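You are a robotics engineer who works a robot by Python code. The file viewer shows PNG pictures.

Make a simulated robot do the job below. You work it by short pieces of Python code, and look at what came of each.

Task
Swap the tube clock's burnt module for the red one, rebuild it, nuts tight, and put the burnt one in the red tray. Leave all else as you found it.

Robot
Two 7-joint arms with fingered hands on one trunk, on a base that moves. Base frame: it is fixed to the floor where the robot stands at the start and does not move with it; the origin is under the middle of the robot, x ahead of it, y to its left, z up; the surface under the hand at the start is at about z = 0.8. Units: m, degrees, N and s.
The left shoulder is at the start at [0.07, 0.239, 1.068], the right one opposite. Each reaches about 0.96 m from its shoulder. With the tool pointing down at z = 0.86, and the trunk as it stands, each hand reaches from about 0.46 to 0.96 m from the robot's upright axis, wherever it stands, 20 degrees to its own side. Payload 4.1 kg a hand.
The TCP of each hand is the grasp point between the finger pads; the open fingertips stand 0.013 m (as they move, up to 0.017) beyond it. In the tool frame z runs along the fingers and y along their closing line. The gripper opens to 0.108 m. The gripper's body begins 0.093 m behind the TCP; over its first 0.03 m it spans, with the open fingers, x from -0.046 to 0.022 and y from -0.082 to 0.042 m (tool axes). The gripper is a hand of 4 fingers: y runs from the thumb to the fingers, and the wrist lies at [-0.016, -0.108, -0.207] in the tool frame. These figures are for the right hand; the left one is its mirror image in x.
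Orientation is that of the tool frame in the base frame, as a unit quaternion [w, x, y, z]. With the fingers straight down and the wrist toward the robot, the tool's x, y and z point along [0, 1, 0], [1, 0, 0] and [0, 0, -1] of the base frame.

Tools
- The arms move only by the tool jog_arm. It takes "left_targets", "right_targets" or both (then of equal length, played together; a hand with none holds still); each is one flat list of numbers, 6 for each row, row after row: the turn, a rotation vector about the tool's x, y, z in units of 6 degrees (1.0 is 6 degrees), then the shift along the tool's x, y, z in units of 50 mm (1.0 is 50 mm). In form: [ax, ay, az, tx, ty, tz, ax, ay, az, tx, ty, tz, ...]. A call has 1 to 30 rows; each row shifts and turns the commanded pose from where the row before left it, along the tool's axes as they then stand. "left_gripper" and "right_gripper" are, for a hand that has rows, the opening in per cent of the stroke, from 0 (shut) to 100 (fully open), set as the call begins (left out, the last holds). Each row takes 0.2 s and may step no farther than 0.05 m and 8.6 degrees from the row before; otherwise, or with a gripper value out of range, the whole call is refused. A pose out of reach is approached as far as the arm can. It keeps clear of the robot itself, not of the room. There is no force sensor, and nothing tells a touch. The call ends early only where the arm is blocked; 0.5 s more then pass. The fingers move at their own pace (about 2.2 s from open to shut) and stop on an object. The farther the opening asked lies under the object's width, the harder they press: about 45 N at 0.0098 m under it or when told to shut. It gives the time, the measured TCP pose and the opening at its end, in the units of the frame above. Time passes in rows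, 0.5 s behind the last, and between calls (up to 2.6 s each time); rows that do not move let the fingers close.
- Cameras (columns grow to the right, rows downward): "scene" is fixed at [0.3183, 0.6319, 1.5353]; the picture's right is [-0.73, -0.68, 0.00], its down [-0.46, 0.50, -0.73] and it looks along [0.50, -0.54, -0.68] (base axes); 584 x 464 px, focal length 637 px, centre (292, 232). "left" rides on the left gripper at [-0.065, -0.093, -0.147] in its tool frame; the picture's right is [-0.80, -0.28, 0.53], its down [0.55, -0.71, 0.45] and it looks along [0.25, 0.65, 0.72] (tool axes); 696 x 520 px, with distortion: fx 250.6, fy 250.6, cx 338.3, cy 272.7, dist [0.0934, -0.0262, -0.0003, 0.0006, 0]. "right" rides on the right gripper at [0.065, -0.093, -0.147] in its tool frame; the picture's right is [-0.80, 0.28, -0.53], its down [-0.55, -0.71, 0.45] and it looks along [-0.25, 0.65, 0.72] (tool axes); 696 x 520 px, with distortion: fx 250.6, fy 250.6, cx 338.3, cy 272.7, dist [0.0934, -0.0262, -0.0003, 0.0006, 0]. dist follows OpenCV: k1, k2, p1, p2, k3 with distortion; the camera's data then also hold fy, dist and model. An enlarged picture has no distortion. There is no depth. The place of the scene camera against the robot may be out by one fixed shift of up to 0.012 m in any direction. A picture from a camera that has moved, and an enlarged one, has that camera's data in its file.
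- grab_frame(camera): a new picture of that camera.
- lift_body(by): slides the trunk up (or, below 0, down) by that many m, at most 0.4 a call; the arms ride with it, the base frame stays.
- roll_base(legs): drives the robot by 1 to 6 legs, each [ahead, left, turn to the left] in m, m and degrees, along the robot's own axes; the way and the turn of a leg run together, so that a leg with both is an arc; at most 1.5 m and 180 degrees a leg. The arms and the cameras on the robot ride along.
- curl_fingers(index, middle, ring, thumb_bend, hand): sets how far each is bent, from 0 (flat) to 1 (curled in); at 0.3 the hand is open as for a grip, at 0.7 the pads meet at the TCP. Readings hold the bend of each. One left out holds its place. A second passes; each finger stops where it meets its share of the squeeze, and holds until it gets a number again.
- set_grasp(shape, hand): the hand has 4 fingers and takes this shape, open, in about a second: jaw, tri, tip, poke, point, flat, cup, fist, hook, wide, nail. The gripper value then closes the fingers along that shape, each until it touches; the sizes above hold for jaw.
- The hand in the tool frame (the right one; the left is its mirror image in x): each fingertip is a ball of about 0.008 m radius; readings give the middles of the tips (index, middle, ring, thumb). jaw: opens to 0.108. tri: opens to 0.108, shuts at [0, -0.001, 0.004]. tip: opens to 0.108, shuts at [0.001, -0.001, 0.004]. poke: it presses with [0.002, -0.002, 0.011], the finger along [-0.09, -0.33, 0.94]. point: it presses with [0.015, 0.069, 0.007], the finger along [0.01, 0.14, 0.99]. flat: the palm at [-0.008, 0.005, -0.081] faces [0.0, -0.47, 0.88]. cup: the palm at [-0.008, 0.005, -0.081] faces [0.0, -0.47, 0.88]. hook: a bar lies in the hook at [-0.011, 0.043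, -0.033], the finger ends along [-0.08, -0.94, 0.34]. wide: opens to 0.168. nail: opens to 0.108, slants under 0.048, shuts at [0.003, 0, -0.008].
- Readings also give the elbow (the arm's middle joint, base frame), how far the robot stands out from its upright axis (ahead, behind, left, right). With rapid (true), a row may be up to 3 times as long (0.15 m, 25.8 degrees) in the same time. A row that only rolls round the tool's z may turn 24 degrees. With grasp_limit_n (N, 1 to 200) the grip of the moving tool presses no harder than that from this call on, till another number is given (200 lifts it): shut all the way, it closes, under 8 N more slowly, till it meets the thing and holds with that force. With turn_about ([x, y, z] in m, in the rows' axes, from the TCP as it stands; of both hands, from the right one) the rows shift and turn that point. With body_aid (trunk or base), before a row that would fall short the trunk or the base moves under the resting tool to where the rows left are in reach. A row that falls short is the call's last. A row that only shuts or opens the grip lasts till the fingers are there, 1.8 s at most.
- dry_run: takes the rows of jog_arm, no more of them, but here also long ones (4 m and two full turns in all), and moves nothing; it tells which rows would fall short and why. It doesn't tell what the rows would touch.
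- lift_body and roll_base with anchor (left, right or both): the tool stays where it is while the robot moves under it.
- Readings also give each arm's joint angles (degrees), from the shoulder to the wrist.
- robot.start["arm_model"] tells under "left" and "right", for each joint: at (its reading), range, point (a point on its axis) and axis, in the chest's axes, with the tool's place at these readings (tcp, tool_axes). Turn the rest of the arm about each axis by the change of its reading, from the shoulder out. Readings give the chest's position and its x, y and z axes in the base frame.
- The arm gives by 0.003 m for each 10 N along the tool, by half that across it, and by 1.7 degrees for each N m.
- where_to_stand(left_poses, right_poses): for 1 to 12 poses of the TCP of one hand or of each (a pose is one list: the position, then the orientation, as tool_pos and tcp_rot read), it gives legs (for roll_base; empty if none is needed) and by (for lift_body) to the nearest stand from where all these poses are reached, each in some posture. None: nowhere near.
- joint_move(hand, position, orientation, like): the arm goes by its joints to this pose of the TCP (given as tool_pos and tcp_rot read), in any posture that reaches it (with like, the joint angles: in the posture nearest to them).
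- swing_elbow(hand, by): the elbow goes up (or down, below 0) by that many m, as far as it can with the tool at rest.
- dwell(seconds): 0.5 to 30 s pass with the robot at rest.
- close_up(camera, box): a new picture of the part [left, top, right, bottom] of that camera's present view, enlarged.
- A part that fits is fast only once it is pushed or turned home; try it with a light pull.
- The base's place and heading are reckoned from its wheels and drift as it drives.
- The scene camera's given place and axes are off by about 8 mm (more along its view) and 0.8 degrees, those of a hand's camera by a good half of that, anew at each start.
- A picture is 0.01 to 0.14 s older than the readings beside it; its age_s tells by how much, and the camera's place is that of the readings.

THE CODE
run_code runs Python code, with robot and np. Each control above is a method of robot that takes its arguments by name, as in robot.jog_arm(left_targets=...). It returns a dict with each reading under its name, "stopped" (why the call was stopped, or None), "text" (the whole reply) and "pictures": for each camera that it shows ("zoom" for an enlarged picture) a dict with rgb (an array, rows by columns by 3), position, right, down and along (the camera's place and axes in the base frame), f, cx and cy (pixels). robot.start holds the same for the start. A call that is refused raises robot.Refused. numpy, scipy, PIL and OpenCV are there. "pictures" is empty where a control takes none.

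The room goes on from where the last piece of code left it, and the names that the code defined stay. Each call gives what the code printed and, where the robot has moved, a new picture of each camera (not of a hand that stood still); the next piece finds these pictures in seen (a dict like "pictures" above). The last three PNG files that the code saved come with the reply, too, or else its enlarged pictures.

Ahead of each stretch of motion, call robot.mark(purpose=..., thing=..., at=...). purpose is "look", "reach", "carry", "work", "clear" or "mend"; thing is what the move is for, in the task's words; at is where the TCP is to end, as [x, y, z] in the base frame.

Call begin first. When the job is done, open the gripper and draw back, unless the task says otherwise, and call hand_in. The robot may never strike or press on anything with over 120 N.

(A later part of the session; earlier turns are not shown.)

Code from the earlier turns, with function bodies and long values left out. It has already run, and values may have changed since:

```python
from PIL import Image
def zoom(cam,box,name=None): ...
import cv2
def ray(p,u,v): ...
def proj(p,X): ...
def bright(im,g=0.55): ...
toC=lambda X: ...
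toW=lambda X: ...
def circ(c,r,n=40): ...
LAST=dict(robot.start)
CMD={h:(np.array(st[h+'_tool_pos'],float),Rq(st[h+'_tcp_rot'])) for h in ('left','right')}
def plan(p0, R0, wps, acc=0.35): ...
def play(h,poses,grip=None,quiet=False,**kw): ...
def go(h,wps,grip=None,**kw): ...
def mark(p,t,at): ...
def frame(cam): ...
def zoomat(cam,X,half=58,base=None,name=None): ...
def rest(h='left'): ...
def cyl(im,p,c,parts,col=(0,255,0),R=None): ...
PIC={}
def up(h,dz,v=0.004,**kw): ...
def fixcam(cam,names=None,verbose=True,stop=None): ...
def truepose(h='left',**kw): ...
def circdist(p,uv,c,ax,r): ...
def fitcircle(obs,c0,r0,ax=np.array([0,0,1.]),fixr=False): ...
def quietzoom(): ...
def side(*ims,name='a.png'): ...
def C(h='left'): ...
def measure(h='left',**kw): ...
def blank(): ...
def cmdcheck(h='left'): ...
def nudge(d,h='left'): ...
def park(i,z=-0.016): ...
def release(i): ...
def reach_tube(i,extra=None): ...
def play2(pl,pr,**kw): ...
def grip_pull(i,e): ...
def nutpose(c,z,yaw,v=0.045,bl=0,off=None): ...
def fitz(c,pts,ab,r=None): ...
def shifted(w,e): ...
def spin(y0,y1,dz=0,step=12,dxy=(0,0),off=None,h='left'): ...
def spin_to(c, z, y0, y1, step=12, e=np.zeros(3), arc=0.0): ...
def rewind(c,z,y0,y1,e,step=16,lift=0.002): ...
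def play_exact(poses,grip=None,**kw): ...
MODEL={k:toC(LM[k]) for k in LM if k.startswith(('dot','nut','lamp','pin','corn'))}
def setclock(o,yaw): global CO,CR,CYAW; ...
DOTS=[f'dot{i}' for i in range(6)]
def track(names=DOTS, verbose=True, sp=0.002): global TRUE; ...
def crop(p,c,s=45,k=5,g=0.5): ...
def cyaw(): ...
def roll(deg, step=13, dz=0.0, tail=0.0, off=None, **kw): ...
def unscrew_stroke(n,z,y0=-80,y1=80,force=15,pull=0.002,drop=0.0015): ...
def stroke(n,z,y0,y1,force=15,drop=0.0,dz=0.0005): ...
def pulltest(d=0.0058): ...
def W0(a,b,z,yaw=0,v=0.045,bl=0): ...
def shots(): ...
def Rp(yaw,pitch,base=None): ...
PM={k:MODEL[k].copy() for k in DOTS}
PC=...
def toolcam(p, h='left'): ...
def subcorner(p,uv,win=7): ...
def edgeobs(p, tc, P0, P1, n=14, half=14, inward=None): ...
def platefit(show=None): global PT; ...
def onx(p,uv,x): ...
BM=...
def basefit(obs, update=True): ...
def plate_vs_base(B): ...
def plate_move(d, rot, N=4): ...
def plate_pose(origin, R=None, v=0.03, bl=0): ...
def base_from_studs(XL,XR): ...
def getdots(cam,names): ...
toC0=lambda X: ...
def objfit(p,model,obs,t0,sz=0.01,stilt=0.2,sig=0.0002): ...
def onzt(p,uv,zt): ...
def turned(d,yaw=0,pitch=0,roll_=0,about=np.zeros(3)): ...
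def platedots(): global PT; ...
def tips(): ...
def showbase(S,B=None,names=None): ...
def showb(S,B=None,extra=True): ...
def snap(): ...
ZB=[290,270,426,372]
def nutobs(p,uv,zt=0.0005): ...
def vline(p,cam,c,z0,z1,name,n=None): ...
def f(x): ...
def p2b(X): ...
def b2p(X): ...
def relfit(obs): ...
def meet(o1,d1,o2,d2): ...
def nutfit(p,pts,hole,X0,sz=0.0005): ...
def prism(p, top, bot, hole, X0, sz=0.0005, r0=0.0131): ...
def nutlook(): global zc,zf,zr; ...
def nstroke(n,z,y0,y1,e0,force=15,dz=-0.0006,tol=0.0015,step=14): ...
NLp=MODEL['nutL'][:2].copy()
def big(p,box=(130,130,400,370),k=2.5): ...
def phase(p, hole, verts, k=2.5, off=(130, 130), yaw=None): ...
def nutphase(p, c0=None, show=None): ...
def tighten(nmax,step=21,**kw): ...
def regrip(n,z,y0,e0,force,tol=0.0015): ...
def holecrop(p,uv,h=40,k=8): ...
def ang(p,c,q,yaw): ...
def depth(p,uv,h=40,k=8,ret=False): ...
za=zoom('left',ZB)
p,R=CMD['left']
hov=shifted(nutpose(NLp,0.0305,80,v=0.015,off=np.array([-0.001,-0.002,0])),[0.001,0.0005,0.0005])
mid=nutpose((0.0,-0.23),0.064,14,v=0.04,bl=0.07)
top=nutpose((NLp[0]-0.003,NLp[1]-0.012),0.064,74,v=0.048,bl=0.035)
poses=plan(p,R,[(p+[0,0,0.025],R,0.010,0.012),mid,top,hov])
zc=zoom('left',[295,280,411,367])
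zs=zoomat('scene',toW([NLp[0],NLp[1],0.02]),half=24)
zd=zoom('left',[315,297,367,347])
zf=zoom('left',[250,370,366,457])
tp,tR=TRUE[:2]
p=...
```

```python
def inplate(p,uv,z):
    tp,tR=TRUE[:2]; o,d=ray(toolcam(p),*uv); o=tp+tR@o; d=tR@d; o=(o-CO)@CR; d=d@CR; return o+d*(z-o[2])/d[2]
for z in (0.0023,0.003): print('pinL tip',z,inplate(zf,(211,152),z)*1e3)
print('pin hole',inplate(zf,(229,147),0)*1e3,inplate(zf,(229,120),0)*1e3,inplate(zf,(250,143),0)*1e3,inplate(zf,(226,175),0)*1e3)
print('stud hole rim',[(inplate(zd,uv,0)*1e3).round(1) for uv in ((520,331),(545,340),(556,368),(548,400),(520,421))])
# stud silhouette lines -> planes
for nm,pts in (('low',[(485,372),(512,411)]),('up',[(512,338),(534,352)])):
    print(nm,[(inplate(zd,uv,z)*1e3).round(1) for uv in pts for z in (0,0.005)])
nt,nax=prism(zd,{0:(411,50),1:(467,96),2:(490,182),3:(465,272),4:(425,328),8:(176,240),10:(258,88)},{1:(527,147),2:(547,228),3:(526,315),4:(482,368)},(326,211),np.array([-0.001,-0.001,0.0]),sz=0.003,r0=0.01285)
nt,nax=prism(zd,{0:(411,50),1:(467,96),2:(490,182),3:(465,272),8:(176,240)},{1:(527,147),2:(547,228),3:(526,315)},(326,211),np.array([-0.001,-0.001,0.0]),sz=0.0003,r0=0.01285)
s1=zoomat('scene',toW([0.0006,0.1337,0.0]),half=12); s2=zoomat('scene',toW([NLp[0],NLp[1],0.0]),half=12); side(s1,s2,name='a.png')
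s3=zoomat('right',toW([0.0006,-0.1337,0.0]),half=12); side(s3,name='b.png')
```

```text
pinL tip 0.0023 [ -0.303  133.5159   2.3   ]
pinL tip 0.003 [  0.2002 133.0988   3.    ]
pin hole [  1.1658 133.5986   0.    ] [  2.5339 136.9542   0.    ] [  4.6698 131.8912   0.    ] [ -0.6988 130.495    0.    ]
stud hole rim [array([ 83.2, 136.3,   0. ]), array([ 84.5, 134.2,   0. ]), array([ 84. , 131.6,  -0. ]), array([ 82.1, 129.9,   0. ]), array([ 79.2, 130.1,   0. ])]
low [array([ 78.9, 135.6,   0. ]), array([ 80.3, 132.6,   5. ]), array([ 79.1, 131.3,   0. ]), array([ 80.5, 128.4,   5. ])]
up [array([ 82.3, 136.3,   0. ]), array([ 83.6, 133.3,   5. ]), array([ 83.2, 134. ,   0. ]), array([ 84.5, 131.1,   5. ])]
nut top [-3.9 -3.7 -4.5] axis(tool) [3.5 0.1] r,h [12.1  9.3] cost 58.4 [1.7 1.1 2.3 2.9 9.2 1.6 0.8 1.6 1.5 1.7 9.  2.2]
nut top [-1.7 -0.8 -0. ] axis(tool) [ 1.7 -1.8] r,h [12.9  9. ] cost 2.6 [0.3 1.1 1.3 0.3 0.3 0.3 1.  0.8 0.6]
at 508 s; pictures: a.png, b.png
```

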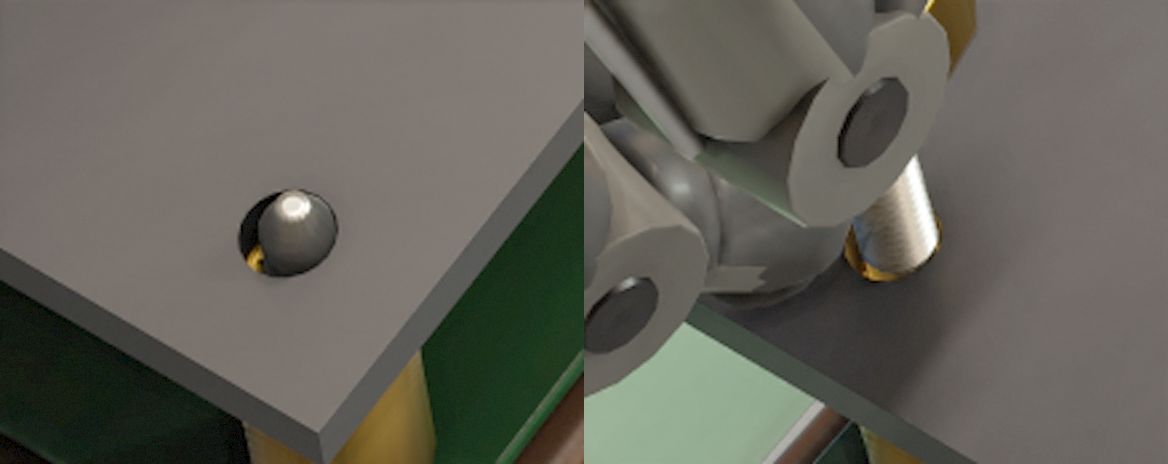

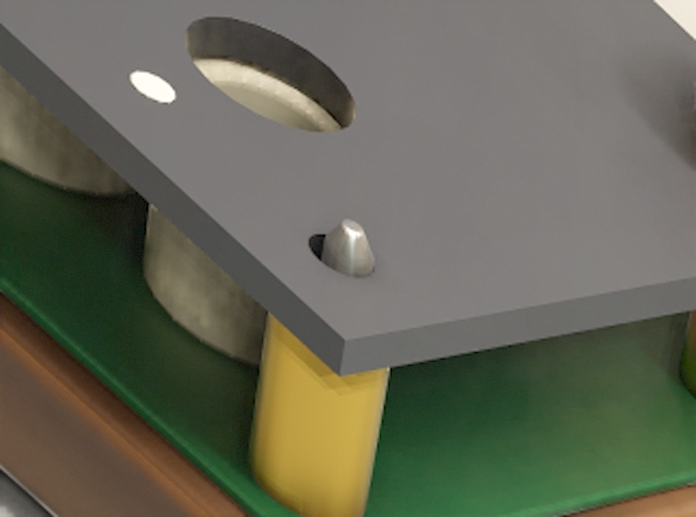

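```python
POFF=np.array([0.0001,0.0004,-0.004])
MODEL['nutL']=np.array([0.0804,0.1336,0.0126]); MODEL['nutR']=np.array([0.0813,-0.1338,0.0126]); setclock(CO,CYAW); NLp=MODEL['nutL'][:2].copy()
NT=np.array([-0.0017,-0.0008,0.0])
w=nudge([-0.0036,0.0006,-0.0052])
mark('carry','left nut',w[0])
go('left',[w+(0.0025,)])
def nutvs(n):
    e=track(names=DOTS); tp,tR=TRUE[:2]; print('nut top - stud',((toC(tp+tR@NT)-[n[0],n[1],0])*1e3).round(1))
    zd=zoom('left',[315,297,367,347]); im=bright(zd['rgb']).copy()
    for z in (0,-0.005):
        for uv in proj(toolcam(zd),(np.array([toW(X) for X in circ(np.array([n[0],n[1],z]),0.003)])-tp)@tR): cv2.circle(im,(int(round(uv[0])),int(round(uv[1]))),1,(0,255,255),-1)
    Image.fromarray(im).save('a.png'); return zd
zd=nutvs(NLp)
zs=zoomat('scene',toW([NLp[0],NLp[1],0.02]),half=24); print(vline(zs,'scene',NLp,0.0126,0.0326,'c.png'))
```

```text
left t=509.3 C=[0.0796 0.1339 0.0273] yaw=79.5 err_mm(C)=[ 2.7 -2.4  2.5] rot=[ 0.2  -0.16 -0.48] open=0.0121 stop=None
track L2 S4 res=0.3 clock shift=[ 8.5 -1.1] yaw=-1.64 | true C=[0.0797 0.1347 0.0275] yaw=79.46 err=[ 2.8 -1.7  2.7] cam n=[ 1.   0.4 -0.5]
nut top - stud [ 0.9  0.  27.5]
[array([303.9, 274.7]), array([274.4, 167.8])]
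at 509 s; pictures: scene, left, a.png, c.png
```

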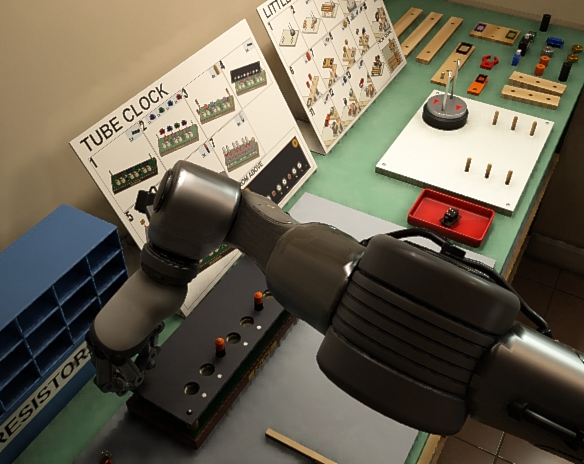

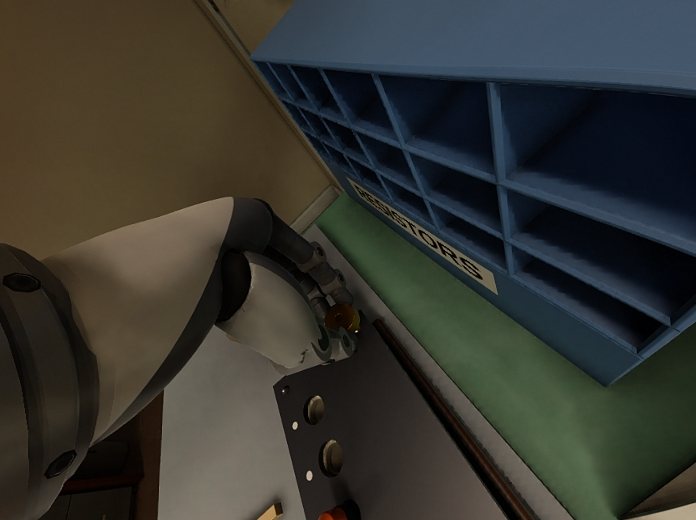

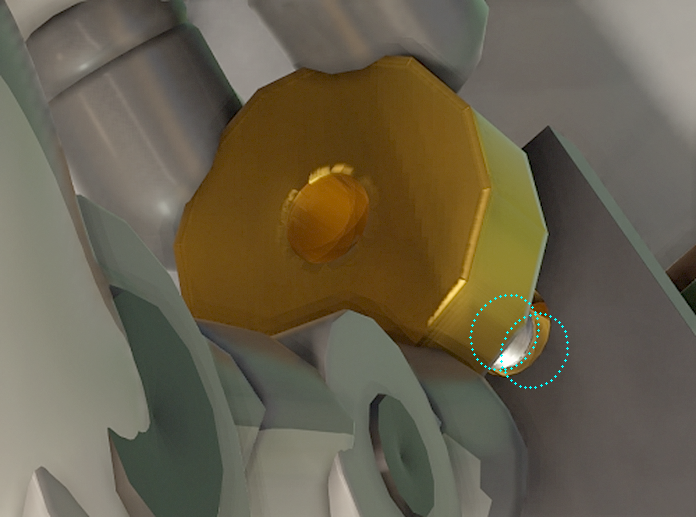

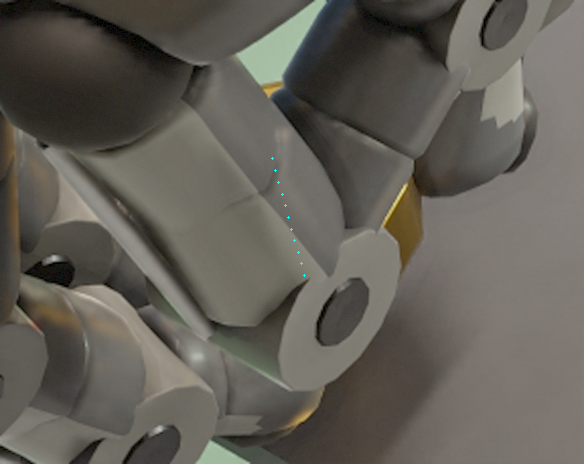

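```python
NT=np.array([-0.0016,-0.0013,0.0])
a=nudge([-0.0006,0.0008,-0.0005]); b=nudge([-0.0006,0.0008,-0.003]); c=nudge([-0.0006,0.0008,-0.0055])
mark('carry','left nut',c[0])
play('left',[a,b,c])
zd=nutvs(NLp)
```

```text
left t=510.4 C=[0.0788 0.1354 0.0227] yaw=79.5 err_mm(C)=[ 2.5 -1.7  3.4] rot=[ 0.2  -0.16 -0.48] open=0.012 stop=None
track L2 S4 res=0.5 clock shift=[ 8.4 -1.1] yaw=-1.61 | true C=[0.0787 0.1358 0.022 ] yaw=79.45 err=[ 2.2 -1.4  2.7] cam n=[ 0.1 -0.4  0.6]
nut top - stud [-0.3  0.6 22. ]
at 510 s; pictures: scene, left, a.png
```

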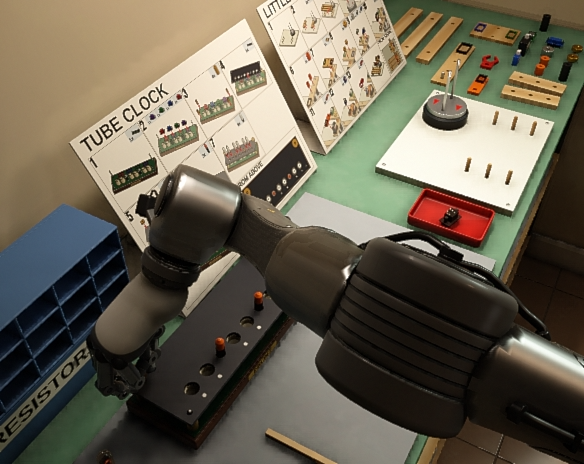

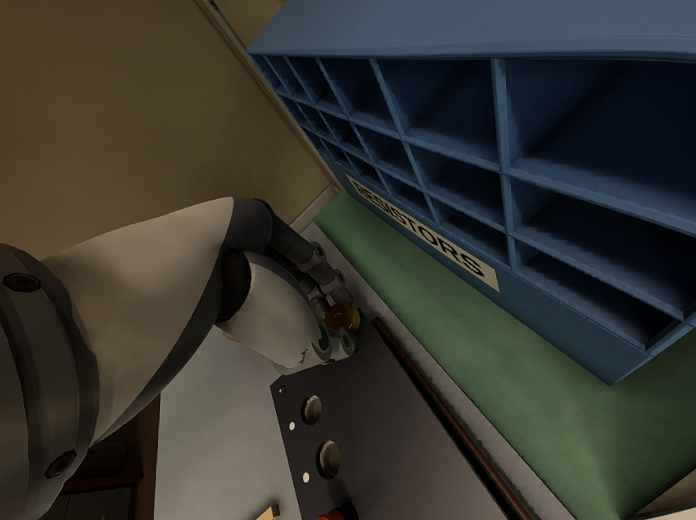

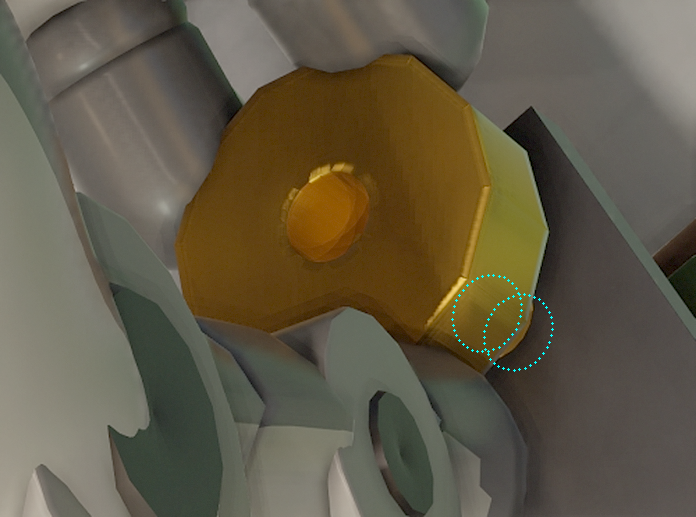

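```python
w=nudge([0.0009,-0.0004,-0.0062])
mark('work','left nut',w[0])
go('left',[w+(0.003,)])
zd=nutvs(NLp); z0=zoom('left',ZB)
roll(-172,step=14,dz=-0.0010,off=[NT[0],NT[1],0])
e=track(names=DOTS)
z1=zoom('left',ZB); side(big(z0),big(z1),name='b.png')
```

```text
left t=511.5 C=[0.0783 0.1359 0.016 ] yaw=79.5 err_mm(C)=[ 0.8 -0.9  2.9] rot=[ 0.2  -0.16 -0.48] open=0.0124 stop=None
track L2 S4 res=0.4 clock shift=[ 8.3 -1.1] yaw=-1.56 | true C=[0.0796 0.1357 0.0173] yaw=79.37 err=[ 1.9 -1.   4.2] cam n=[ 0.7 -0.5 -0.8]
nut top - stud [ 0.5  0.5 17.3]
left t=514.8 C=[0.083  0.1318 0.0158] yaw=-92.7 err_mm(C)=[ 2.4 -2.   3.7] rot=[-0.47 -0.06 -0.56] open=0.0132 stop=None
track L6 S3 res=0.9 clock shift=[ 8.2 -1.1] yaw=-1.55 | true C=[0.0832 0.132  0.0155] yaw=-92.69 err=[ 2.6 -1.7  3.4] cam n=[-1.   1.4 -0.6]
at 515 s; pictures: scene, left, a.png, b.png
```

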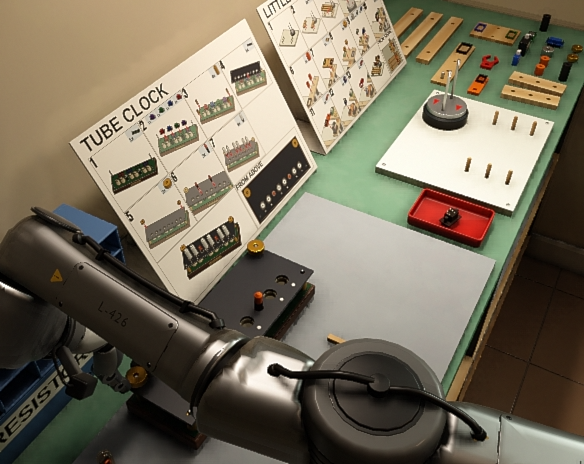

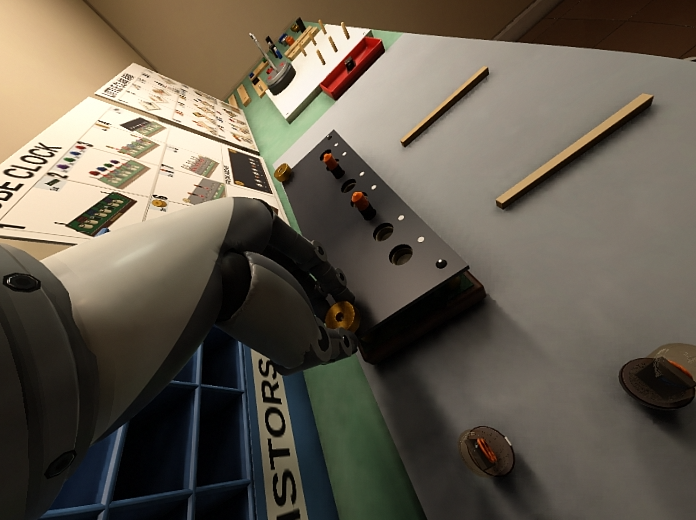

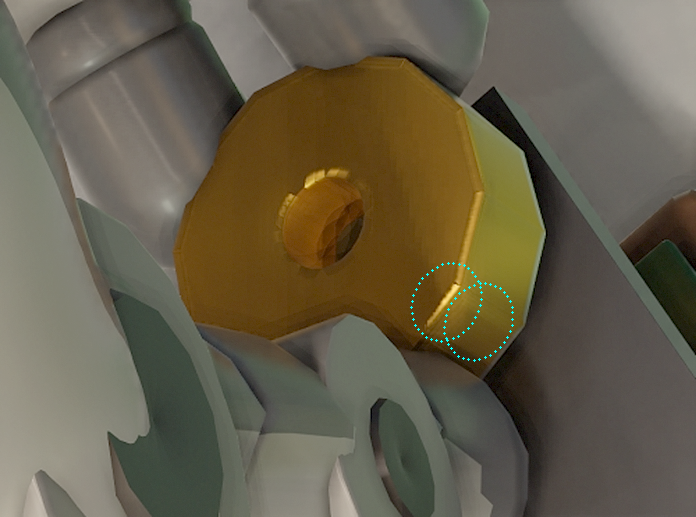

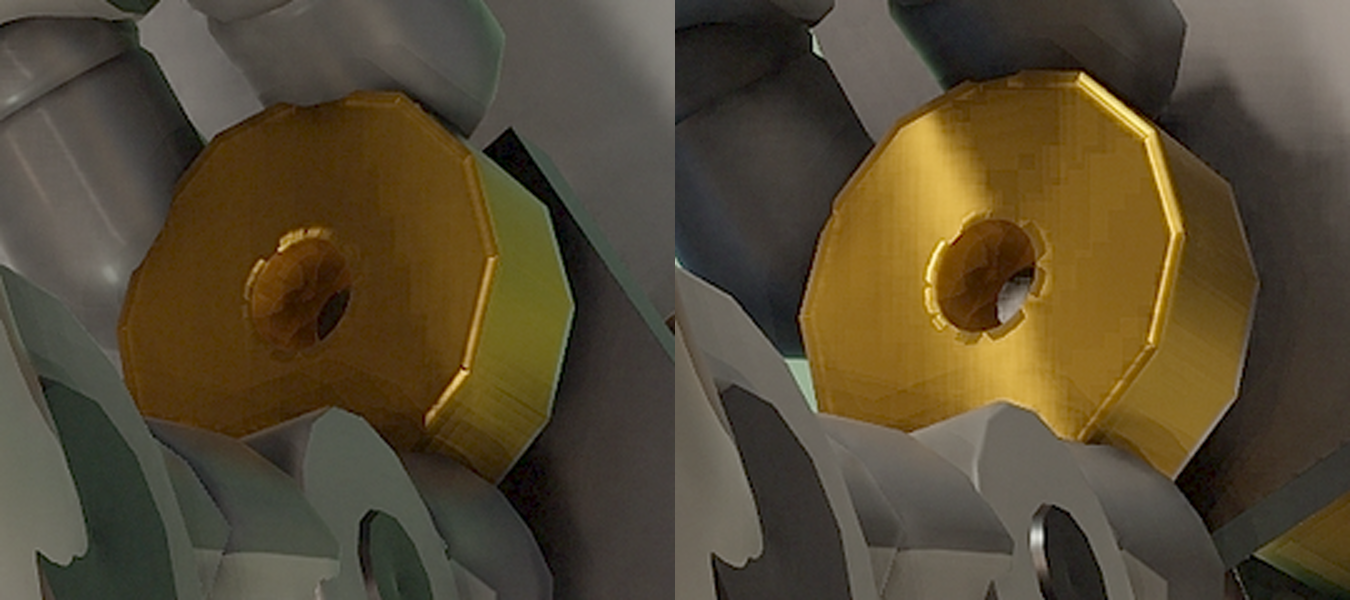

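```python
ims=[]
for k in (1,2,3):
    z=0.0175-0.00048*k
    mark('work','left nut',nutpose(NLp,z,80)[0])
    nstroke(NLp,z,80,-92,[0.002,-0.0014,0.0026])
    ims.append(big(PIC['nutend'],k=1.7))
    if k==1: side(PIC['nutopen'],PIC['nutgrip'],name='c.png')
side(*ims,name='a.png')
```

```text
left t=519.6 C=[0.0804 0.1323 0.0149] yaw=79.6 err_mm(C)=[ 1.8 -2.1  0.5] rot=[ 0.29 -0.29 -0.37] open=0.0364 stop=None
off [0.1 0.  1.8] err [ 2.  -1.5  0.8]
left t=524.6 C=[0.0809 0.1344 0.0141] yaw=-92.4 err_mm(C)=[ 2.3 -1.1  0.3] rot=[-0.45  0.06 -0.45] open=0.017 stop=None
track L6 S4 res=0.5 clock shift=[ 8.2 -1.1] yaw=-1.51 | true C=[0.0801 0.1346 0.0151] yaw=-92.51 err=[ 1.3 -0.8  1.3] cam n=[ 0.1  2.2 -0.4]
left t=529.8 C=[0.0772 0.1319 0.0146] yaw=79.7 err_mm(C)=[-1.4 -2.6  0.7] rot=[ 0.18 -0.27 -0.29] open=0.0369 stop=None
off [2.5 0.9 2. ] err [-0.2 -2.4  0.6]
left t=536.4 C=[0.0831 0.1342 0.0154] yaw=-92.1 err_mm(C)=[ 2.2 -2.2  0.1] rot=[ 0.07 -0.36 -0.14] open=0.0161 stop=None
track L6 S3 res=0.5 clock shift=[10.8  0.8] yaw=-2.67 | true C=[0.0784 0.1336 0.0171] yaw=-91.09 err=[ 2.5 -2.4  1.8] cam n=[ 0.5  1.5 -0.3]
left t=542.4 C=[0.0786 0.1335 0.0143] yaw=79.8 err_mm(C)=[ 0.  -1.   0.8] rot=[ 0.07 -0.25 -0.17] open=0.037 stop=None
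off [0.5 0.4 0.9] err [ 1.4 -1.7  1.7]
left t=547.3 C=[0.0813 0.1338 0.0133] yaw=-92.7 err_mm(C)=[ 2.5 -1.6  0.4] rot=[-0.72 -0.26 -0.6 ] open=0.0181 stop=None
track L6 S3 res=0.7 clock shift=[11.3  0.7] yaw=-2.87 | true C=[0.0809 0.1338 0.0142] yaw=-92.46 err=[ 3.2 -2.   1.4] cam n=[-0.4  1.7 -0.2]
at 547 s; pictures: scene, left, c.png, a.png
```

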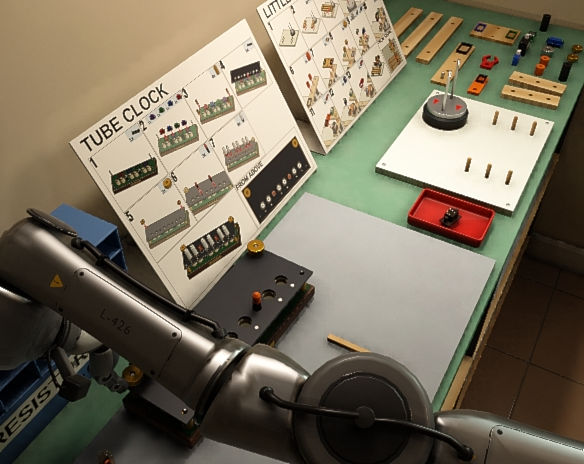

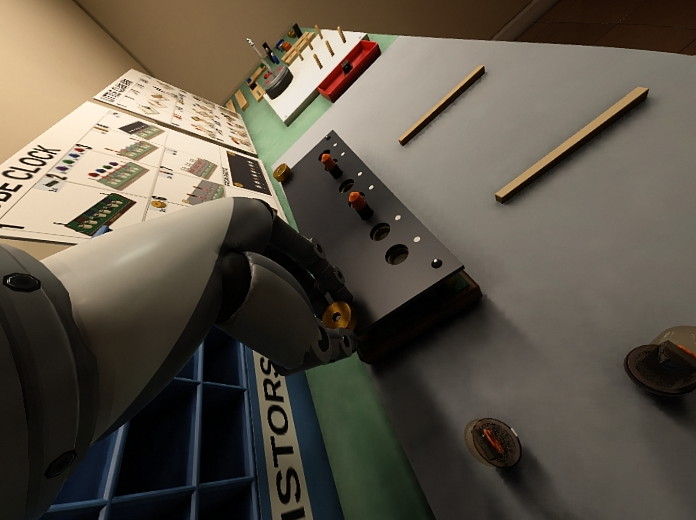

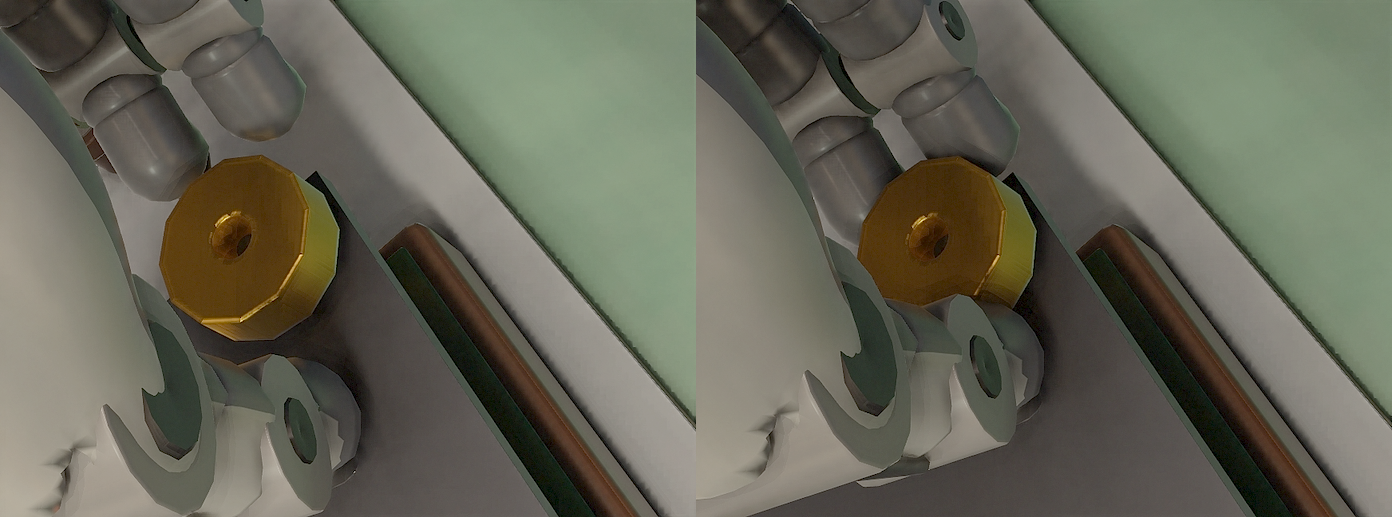

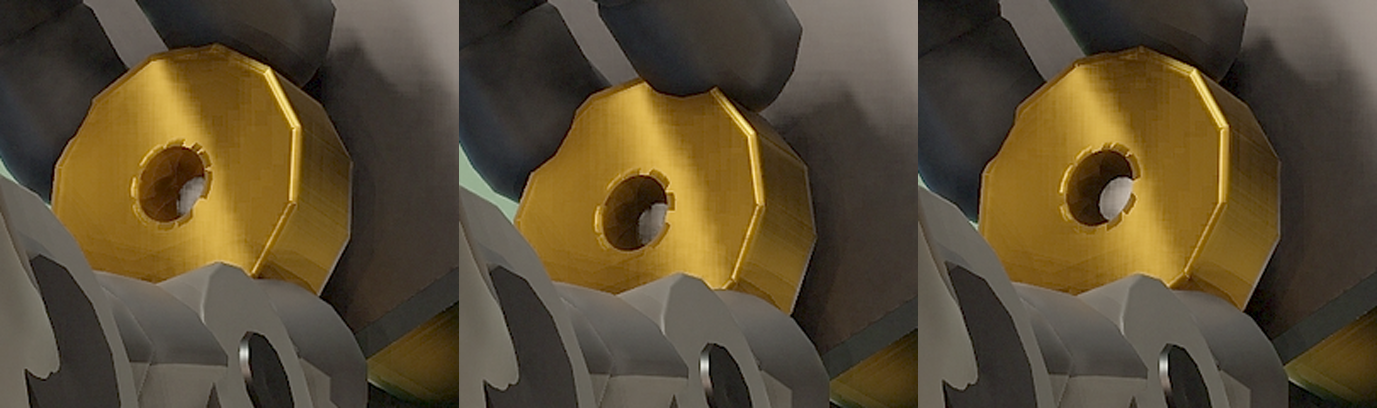

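```python
print(C(),cyaw(),LAST['left_opening'])
e=track(names=DOTS)
assert abs(cyaw()+92)<4
ims=[]
for k in (4,5,6):
    z=max(0.0175-0.00048*k,0.0152)
    mark('work','left nut',nutpose(NLp,z,78)[0])
    nstroke(NLp,z,78,-92,[0.0024,-0.0018,0.0012],tol=0.003,dz=-0.0004)
    ims.append(big(PIC['nutend'],k=1.7))
side(*ims,name='a.png')
```

```text
[0.0777 0.1358 0.0129] -91.79876384991319 0.0181
track L6 S3 res=0.6 clock shift=[11.3  0.7] yaw=-2.87 | true C=[0.0808 0.1338 0.0143] yaw=-92.46 err=[ 3.2 -2.   1.4] cam n=[-0.3  1.6 -0.2]
left t=551.8 C=[0.0782 0.1336 0.0163] yaw=77.9 err_mm(C)=[ 0.1 -1.2  1.9] rot=[-0.14 -0.09 -0.14] open=0.0376 stop=None
off [ 0.4 -0.8 -1.3] err [ 1.5 -0.6  2.5]
left t=556.9 C=[0.081  0.1323 0.015 ] yaw=-92.8 err_mm(C)=[ 2.2 -3.1  1. ] rot=[-0.28 -0.43 -0.51] open=0.0167 stop=None
track L6 S4 res=0.7 clock shift=[11.3  0.7] yaw=-2.83 | true C=[0.0803 0.1336 0.0155] yaw=-92.48 err=[ 1.9 -2.1  1.6] cam n=[-0.7  0.7 -0.7]
left t=561.6 C=[0.0787 0.1327 0.0154] yaw=77.7 err_mm(C)=[ 0.5 -2.2  1.4] rot=[ 0.18 -0.27 -0.29] open=0.0373 stop=None
off [0.6 0.3 0.2] err [ 1.8 -2.   1. ]
left t=567.4 C=[0.0802 0.136  0.0138] yaw=-92.6 err_mm(C)=[1.9 0.2 0.2] rot=[-0.47 -0.06 -0.54] open=0.0175 stop=None
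track L6 S3 res=0.8 clock shift=[11.5  2.1] yaw=-2.71 | true C=[0.0803 0.1342 0.0154] yaw=-92.72 err=[ 1.8 -0.1  1.8] cam n=[ 0.2  1.  -1.6]
left t=572.0 C=[0.0786 0.1351 0.0156] yaw=77.6 err_mm(C)=[0.4 0.2 1.6] rot=[-0.05 -0.22 -0.42] open=0.0376 stop=None
off [ 0.3 -0.8 -0.8] err [ 1.7 -0.8  2. ]
left t=576.8 C=[0.0819 0.1336 0.0135] yaw=-92.6 err_mm(C)=[ 3.1 -2.  -0.1] rot=[-0.48 -0.17 -0.44] open=0.0163 stop=None
track L6 S3 res=0.5 clock shift=[11.3  2.1] yaw=-2.64 | true C=[0.0811 0.1336 0.0153] yaw=-92.64 err=[ 2.4 -2.2  1.7] cam n=[0.  1.3 0.3]
at 577 s; pictures: scene, a.png
```

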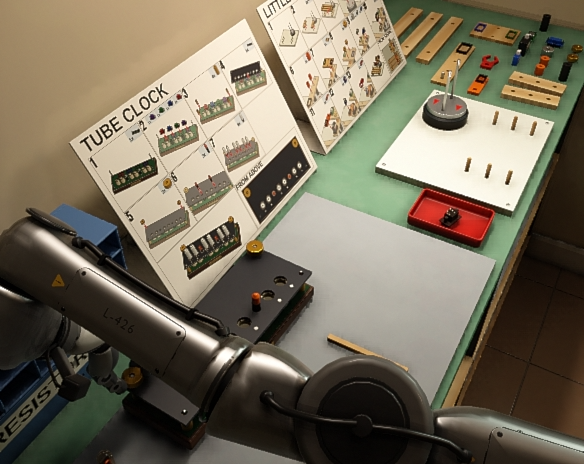

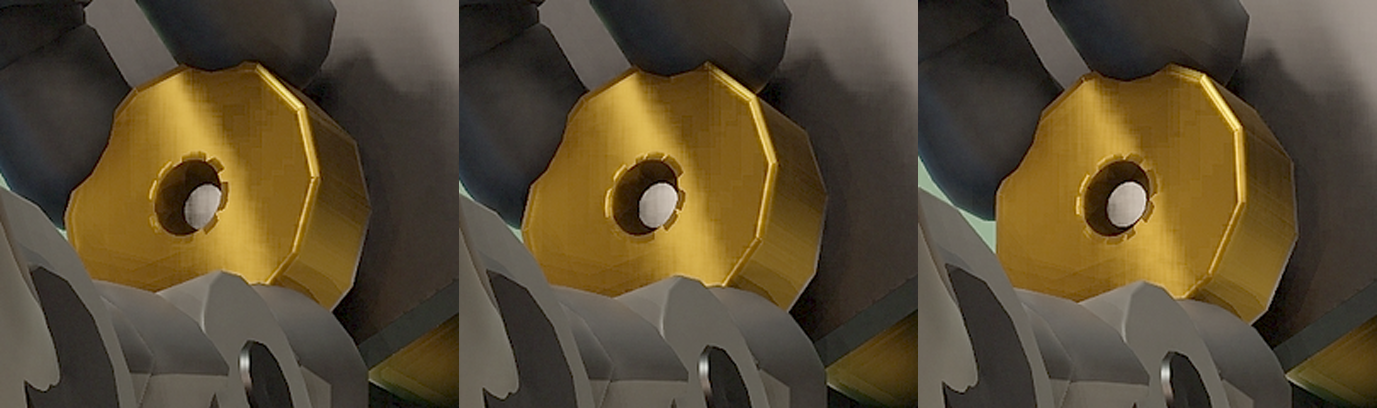

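```python
v0=depth(PIC['nutend'],(247,248))
z=0.0150
mark('work','left nut',nutpose(NLp,z,78)[0])
nstroke(NLp,z,78,-92,[0.0022,-0.0014,0.0016],tol=0.003,dz=-0.0003,force=18)
c,ph,im=nutphase(PIC['nutend']); uv=proj(toolcam(PIC['nutend']),np.array([c[0],c[1],0.001]))
v1=depth(PIC['nutend'],uv); side(v0,v1,name='a.png')
side(big(PIC['nutgrip']),big(PIC['nutend']),name='b.png')
```

```text
offset px [6.93 2.99] depth mm 1.76
left t=582.0 C=[0.0782 0.1331 0.0139] yaw=77.6 err_mm(C)=[-0.2 -1.3  0.5] rot=[ 0.18 -0.27 -0.37] open=0.0352 stop=None
off [1.8 0.6 0.7] err [ 0.4 -2.1  0.9]
left t=586.9 C=[0.0803 0.1326 0.0135] yaw=-92.3 err_mm(C)=[ 1.8 -2.9  0.4] rot=[-0.25 -0.2  -0.28] open=0.0158 stop=None
track L6 S3 res=0.5 clock shift=[10.6  1.6] yaw=-2.40 | true C=[0.0822 0.1335 0.0146] yaw=-92.66 err=[ 2.4 -2.1  1.5] cam n=[-0.6  0.7 -0.4]
offset px [4.82 2.25] depth mm 1.25
at 587 s; pictures: scene, a.png, b.png
```

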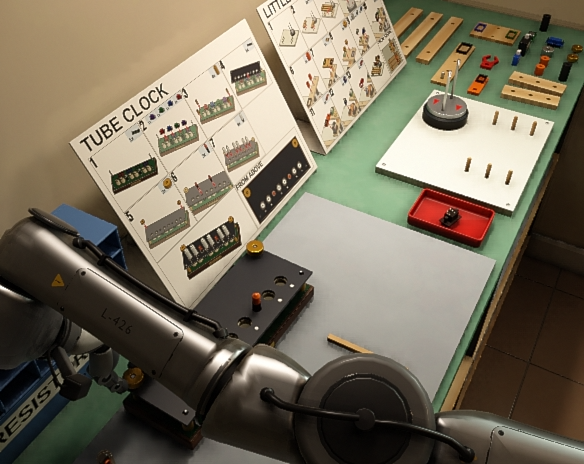

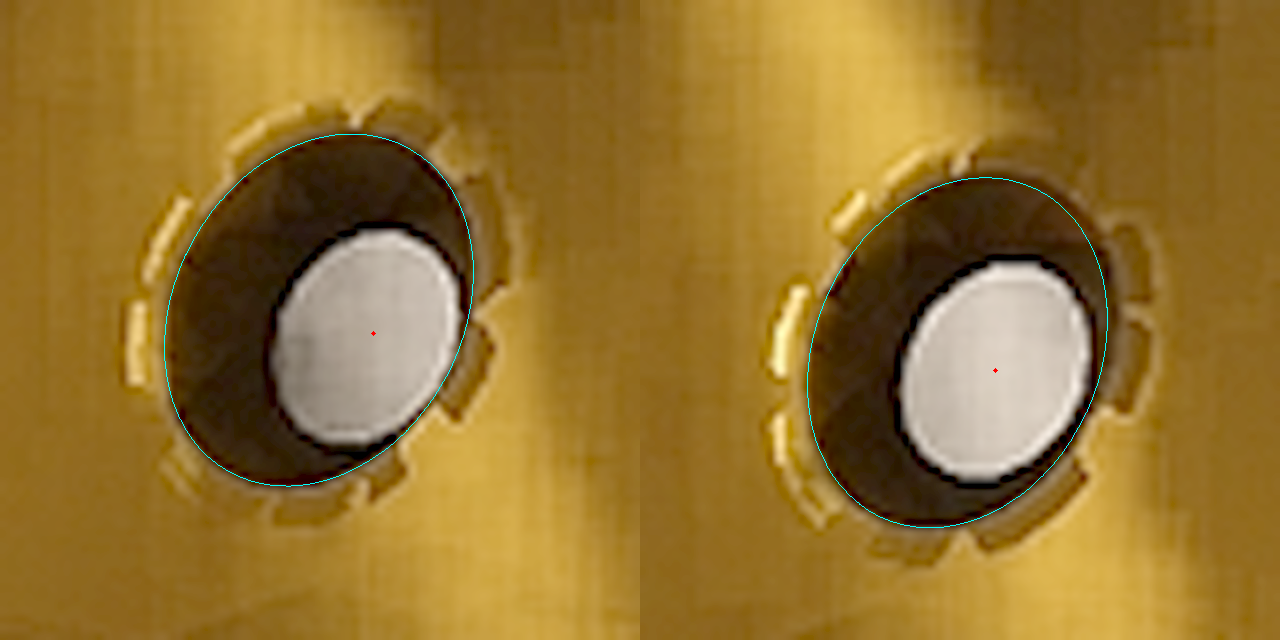

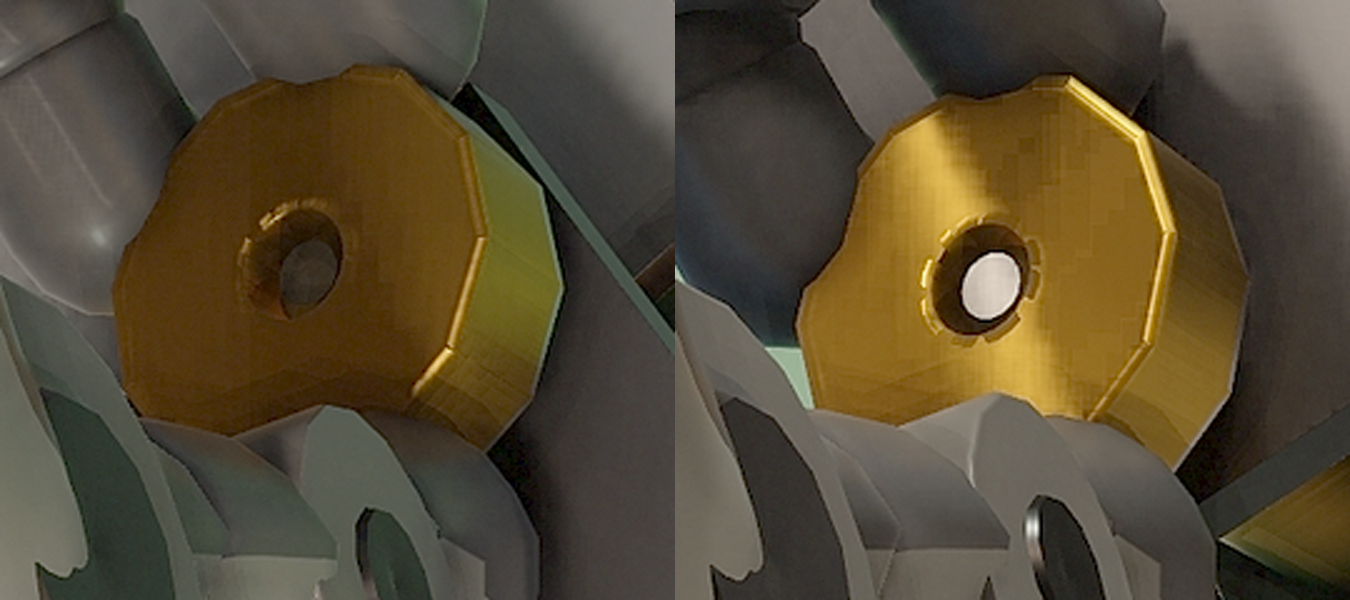

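```python
z=0.0150
mark('work','left nut',nutpose(NLp,z,78)[0])
nstroke(NLp,z,78,-42,[0.0016,-0.0016,0.0012],tol=0.003,dz=-0.0002,force=22)
c0,ph0,im0=nutphase(PIC['nutgrip']); c,ph,im=nutphase(PIC['nutend']); print(ph0,ph)
uv=proj(toolcam(PIC['nutend']),np.array([c[0],c[1],0.001]))
v1=depth(PIC['nutend'],uv); side(v1,name='a.png')
side(big(PIC['nutgrip']),big(PIC['nutend']),name='b.png')
```

```text
left t=592.2 C=[0.0801 0.1332 0.015 ] yaw=77.6 err_mm(C)=[ 1.1 -1.5  1.2] rot=[ 0.    0.   -0.39] open=0.0376 stop=None
off [-0.  -0.6 -0.9] err [ 1.7 -1.   2.1]
left t=596.4 C=[0.0808 0.1334 0.0146] yaw=-42.2 err_mm(C)=[ 2.1 -2.2  1. ] rot=[-0.4  -0.25 -0.21] open=0.0171 stop=None
track L6 S4 res=0.4 clock shift=[10.6  1.7] yaw=-2.44 | true C=[0.0804 0.1339 0.0148] yaw=-42.33 err=[ 1.8 -1.6  1.2] cam n=[ 1.3 -0.7 -0.1]
22.54818943008818 22.135888820680876
offset px [2.22 0.58] depth mm 0.52
at 596 s; pictures: scene, left, a.png, b.png
```

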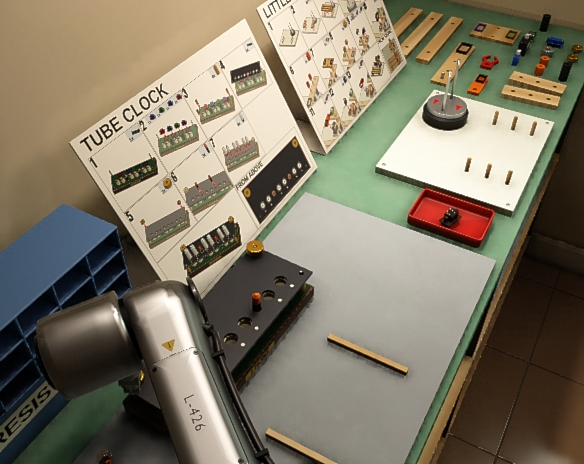

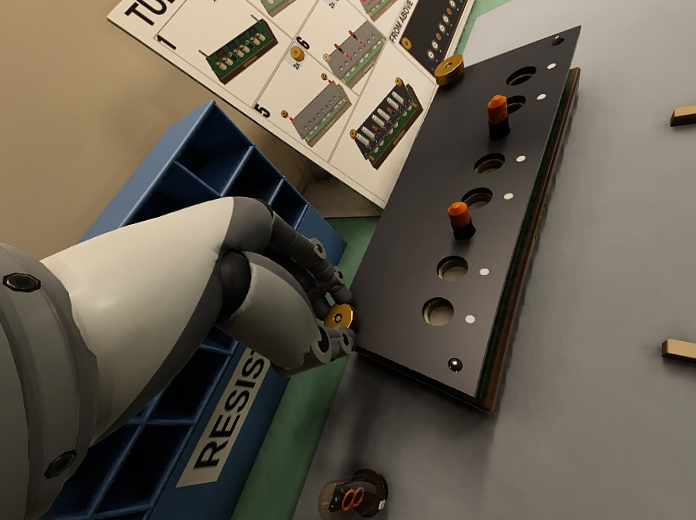

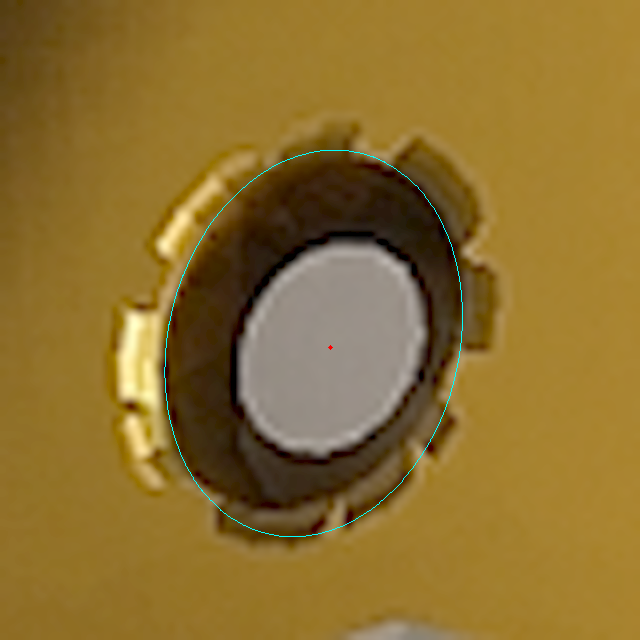

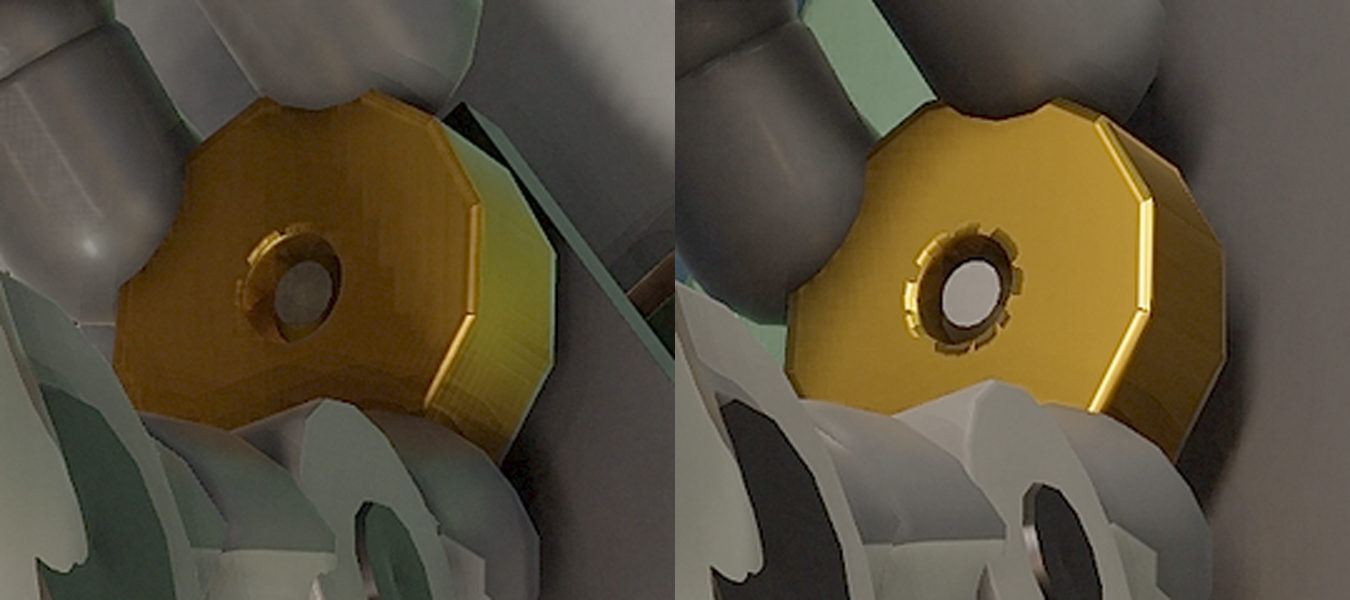

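```python
mark('work','left nut',CMD['left'][0])
tighten(2,step=25)
print([l for l in LAST['text'].split('\n') if l.startswith('left_finger')])
```

```text
left t=597.7 C=[0.0808 0.1333 0.0146] yaw=-67.4 err_mm(C)=[ 2.  -2.3  1. ] rot=[-0.22 -0.14 -0.4 ] open=0.0171 stop=None
track L6 S5 res=0.6 clock shift=[10.7  1.6] yaw=-2.42 | true C=[0.0801 0.1344 0.0154] yaw=-67.38 err=[ 1.3 -1.3  1.8] cam n=[-1.3  1.2  0.2]
lag 2.2 clock turned 0.02 centre [-0.2  0.1]
left t=599.1 C=[0.0856 0.1333 0.0136] yaw=-92.5 err_mm(C)=[ 6.7 -2.4  0. ] rot=[-0.54 -0.63 -0.53] open=0.0169 stop=None
track L6 S3 res=0.5 clock shift=[12.8  2.7] yaw=-3.31 | true C=[0.0804 0.1338 0.0151] yaw=-91.61 err=[ 5.6 -1.9  1.5] cam n=[-0.4  1.9  0.1]
lag 0.7 clock turned -0.87 centre [-0.3  0.1]
['left_fingertips: [[-0.0104, 0.0139, 0.004], [0.0086, 0.0146, 0.0038], [0.0271, -0.0038, -0.0711], [-0.0009, -0.0173, 0.002]]']
at 599 s; pictures: scene, left, a.png
```

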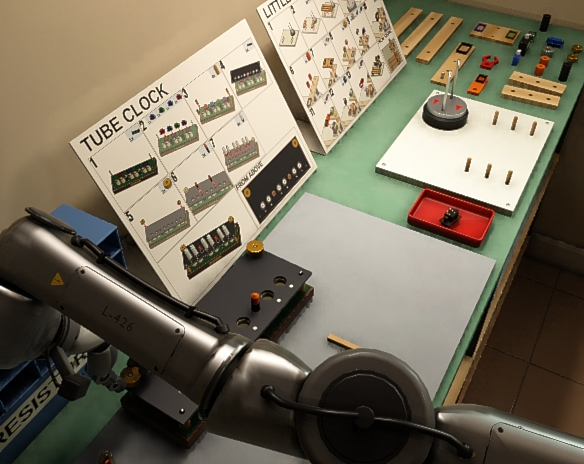

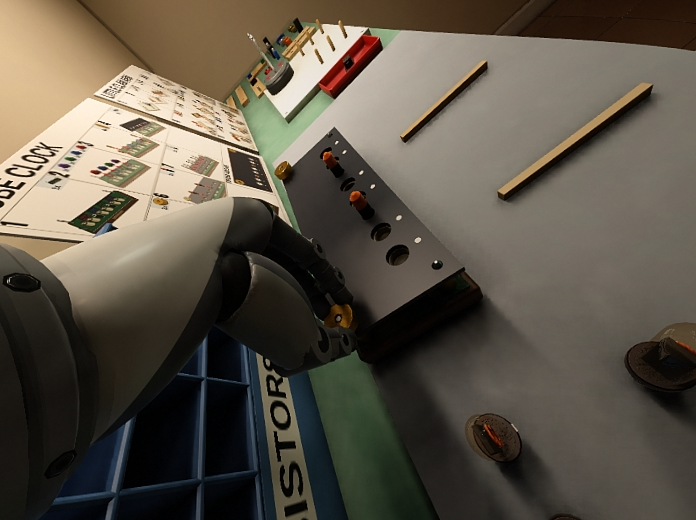

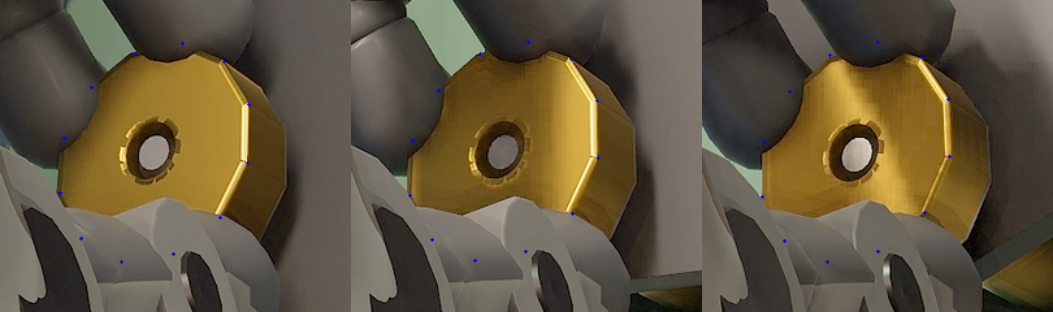

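```python
print(LAST['left_joint angles'] if 'left_joint angles' in LAST else [l for l in LAST['text'].split('\n') if 'joint' in l])
am=robot.start['arm_model']['left']; print(am if not isinstance(am,dict) else {k:(v if k!='joints' else [j['range'] for j in v]) for k,v in am.items()})
c,ph,im=nutphase(PIC['nutend']); uv=proj(toolcam(PIC['nutend']),np.array([c[0],c[1],0.001]))
v1=depth(PIC['nutend'],uv); side(v1,name='b.png')
```

```text
[79.4, 44.7, -39.0, 19.2, 98.2, -98.2, -88.0]
{'at': [-1.21, 87.95, 30.87, 130.35, 84.06, -85.28, 39.1], 'range': [[-66.0, 170.0], [-23.0, 147.0], [-147.0, 147.0], [2.0, 144.0], [-164.0, 164.0], [-115.0, 115.0], [-172.0, 172.0]], 'point': [[0.0663, 0.1634, 0.0009], [0.0658, 0.237, 0.001], [0.065, 0.3518, -0.0028], [0.0905, 0.6204, 0.0039], [0.1783, 0.5783, 0.0557], [0.3602, 0.4874, 0.1709], [0.3936, 0.4876, 0.1272]], 'axis': [[0.001, -0.9547, -0.2975], [0.9998, 0.0063, -0.0167], [0.0069, -0.9994, 0.0336], [0.4988, -0.0257, -0.8663], [-0.6649, 0.6298, -0.4015], [-0.5014, -0.7748, -0.3852], [-0.6066, -0.0027, 0.795]], 'slides': [False, False, False, False, False, False, False], 'tcp': [0.4697, 0.4719, -0.0354], 'tool_axes': [[-0.0001, 1.0, 0.0034], [1.0, 0.0, 0.006], [0.006, 0.0034, -1.0]]}
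offset px [3.06 1.29] depth mm 0.78
at 599 s; pictures: b.png
```

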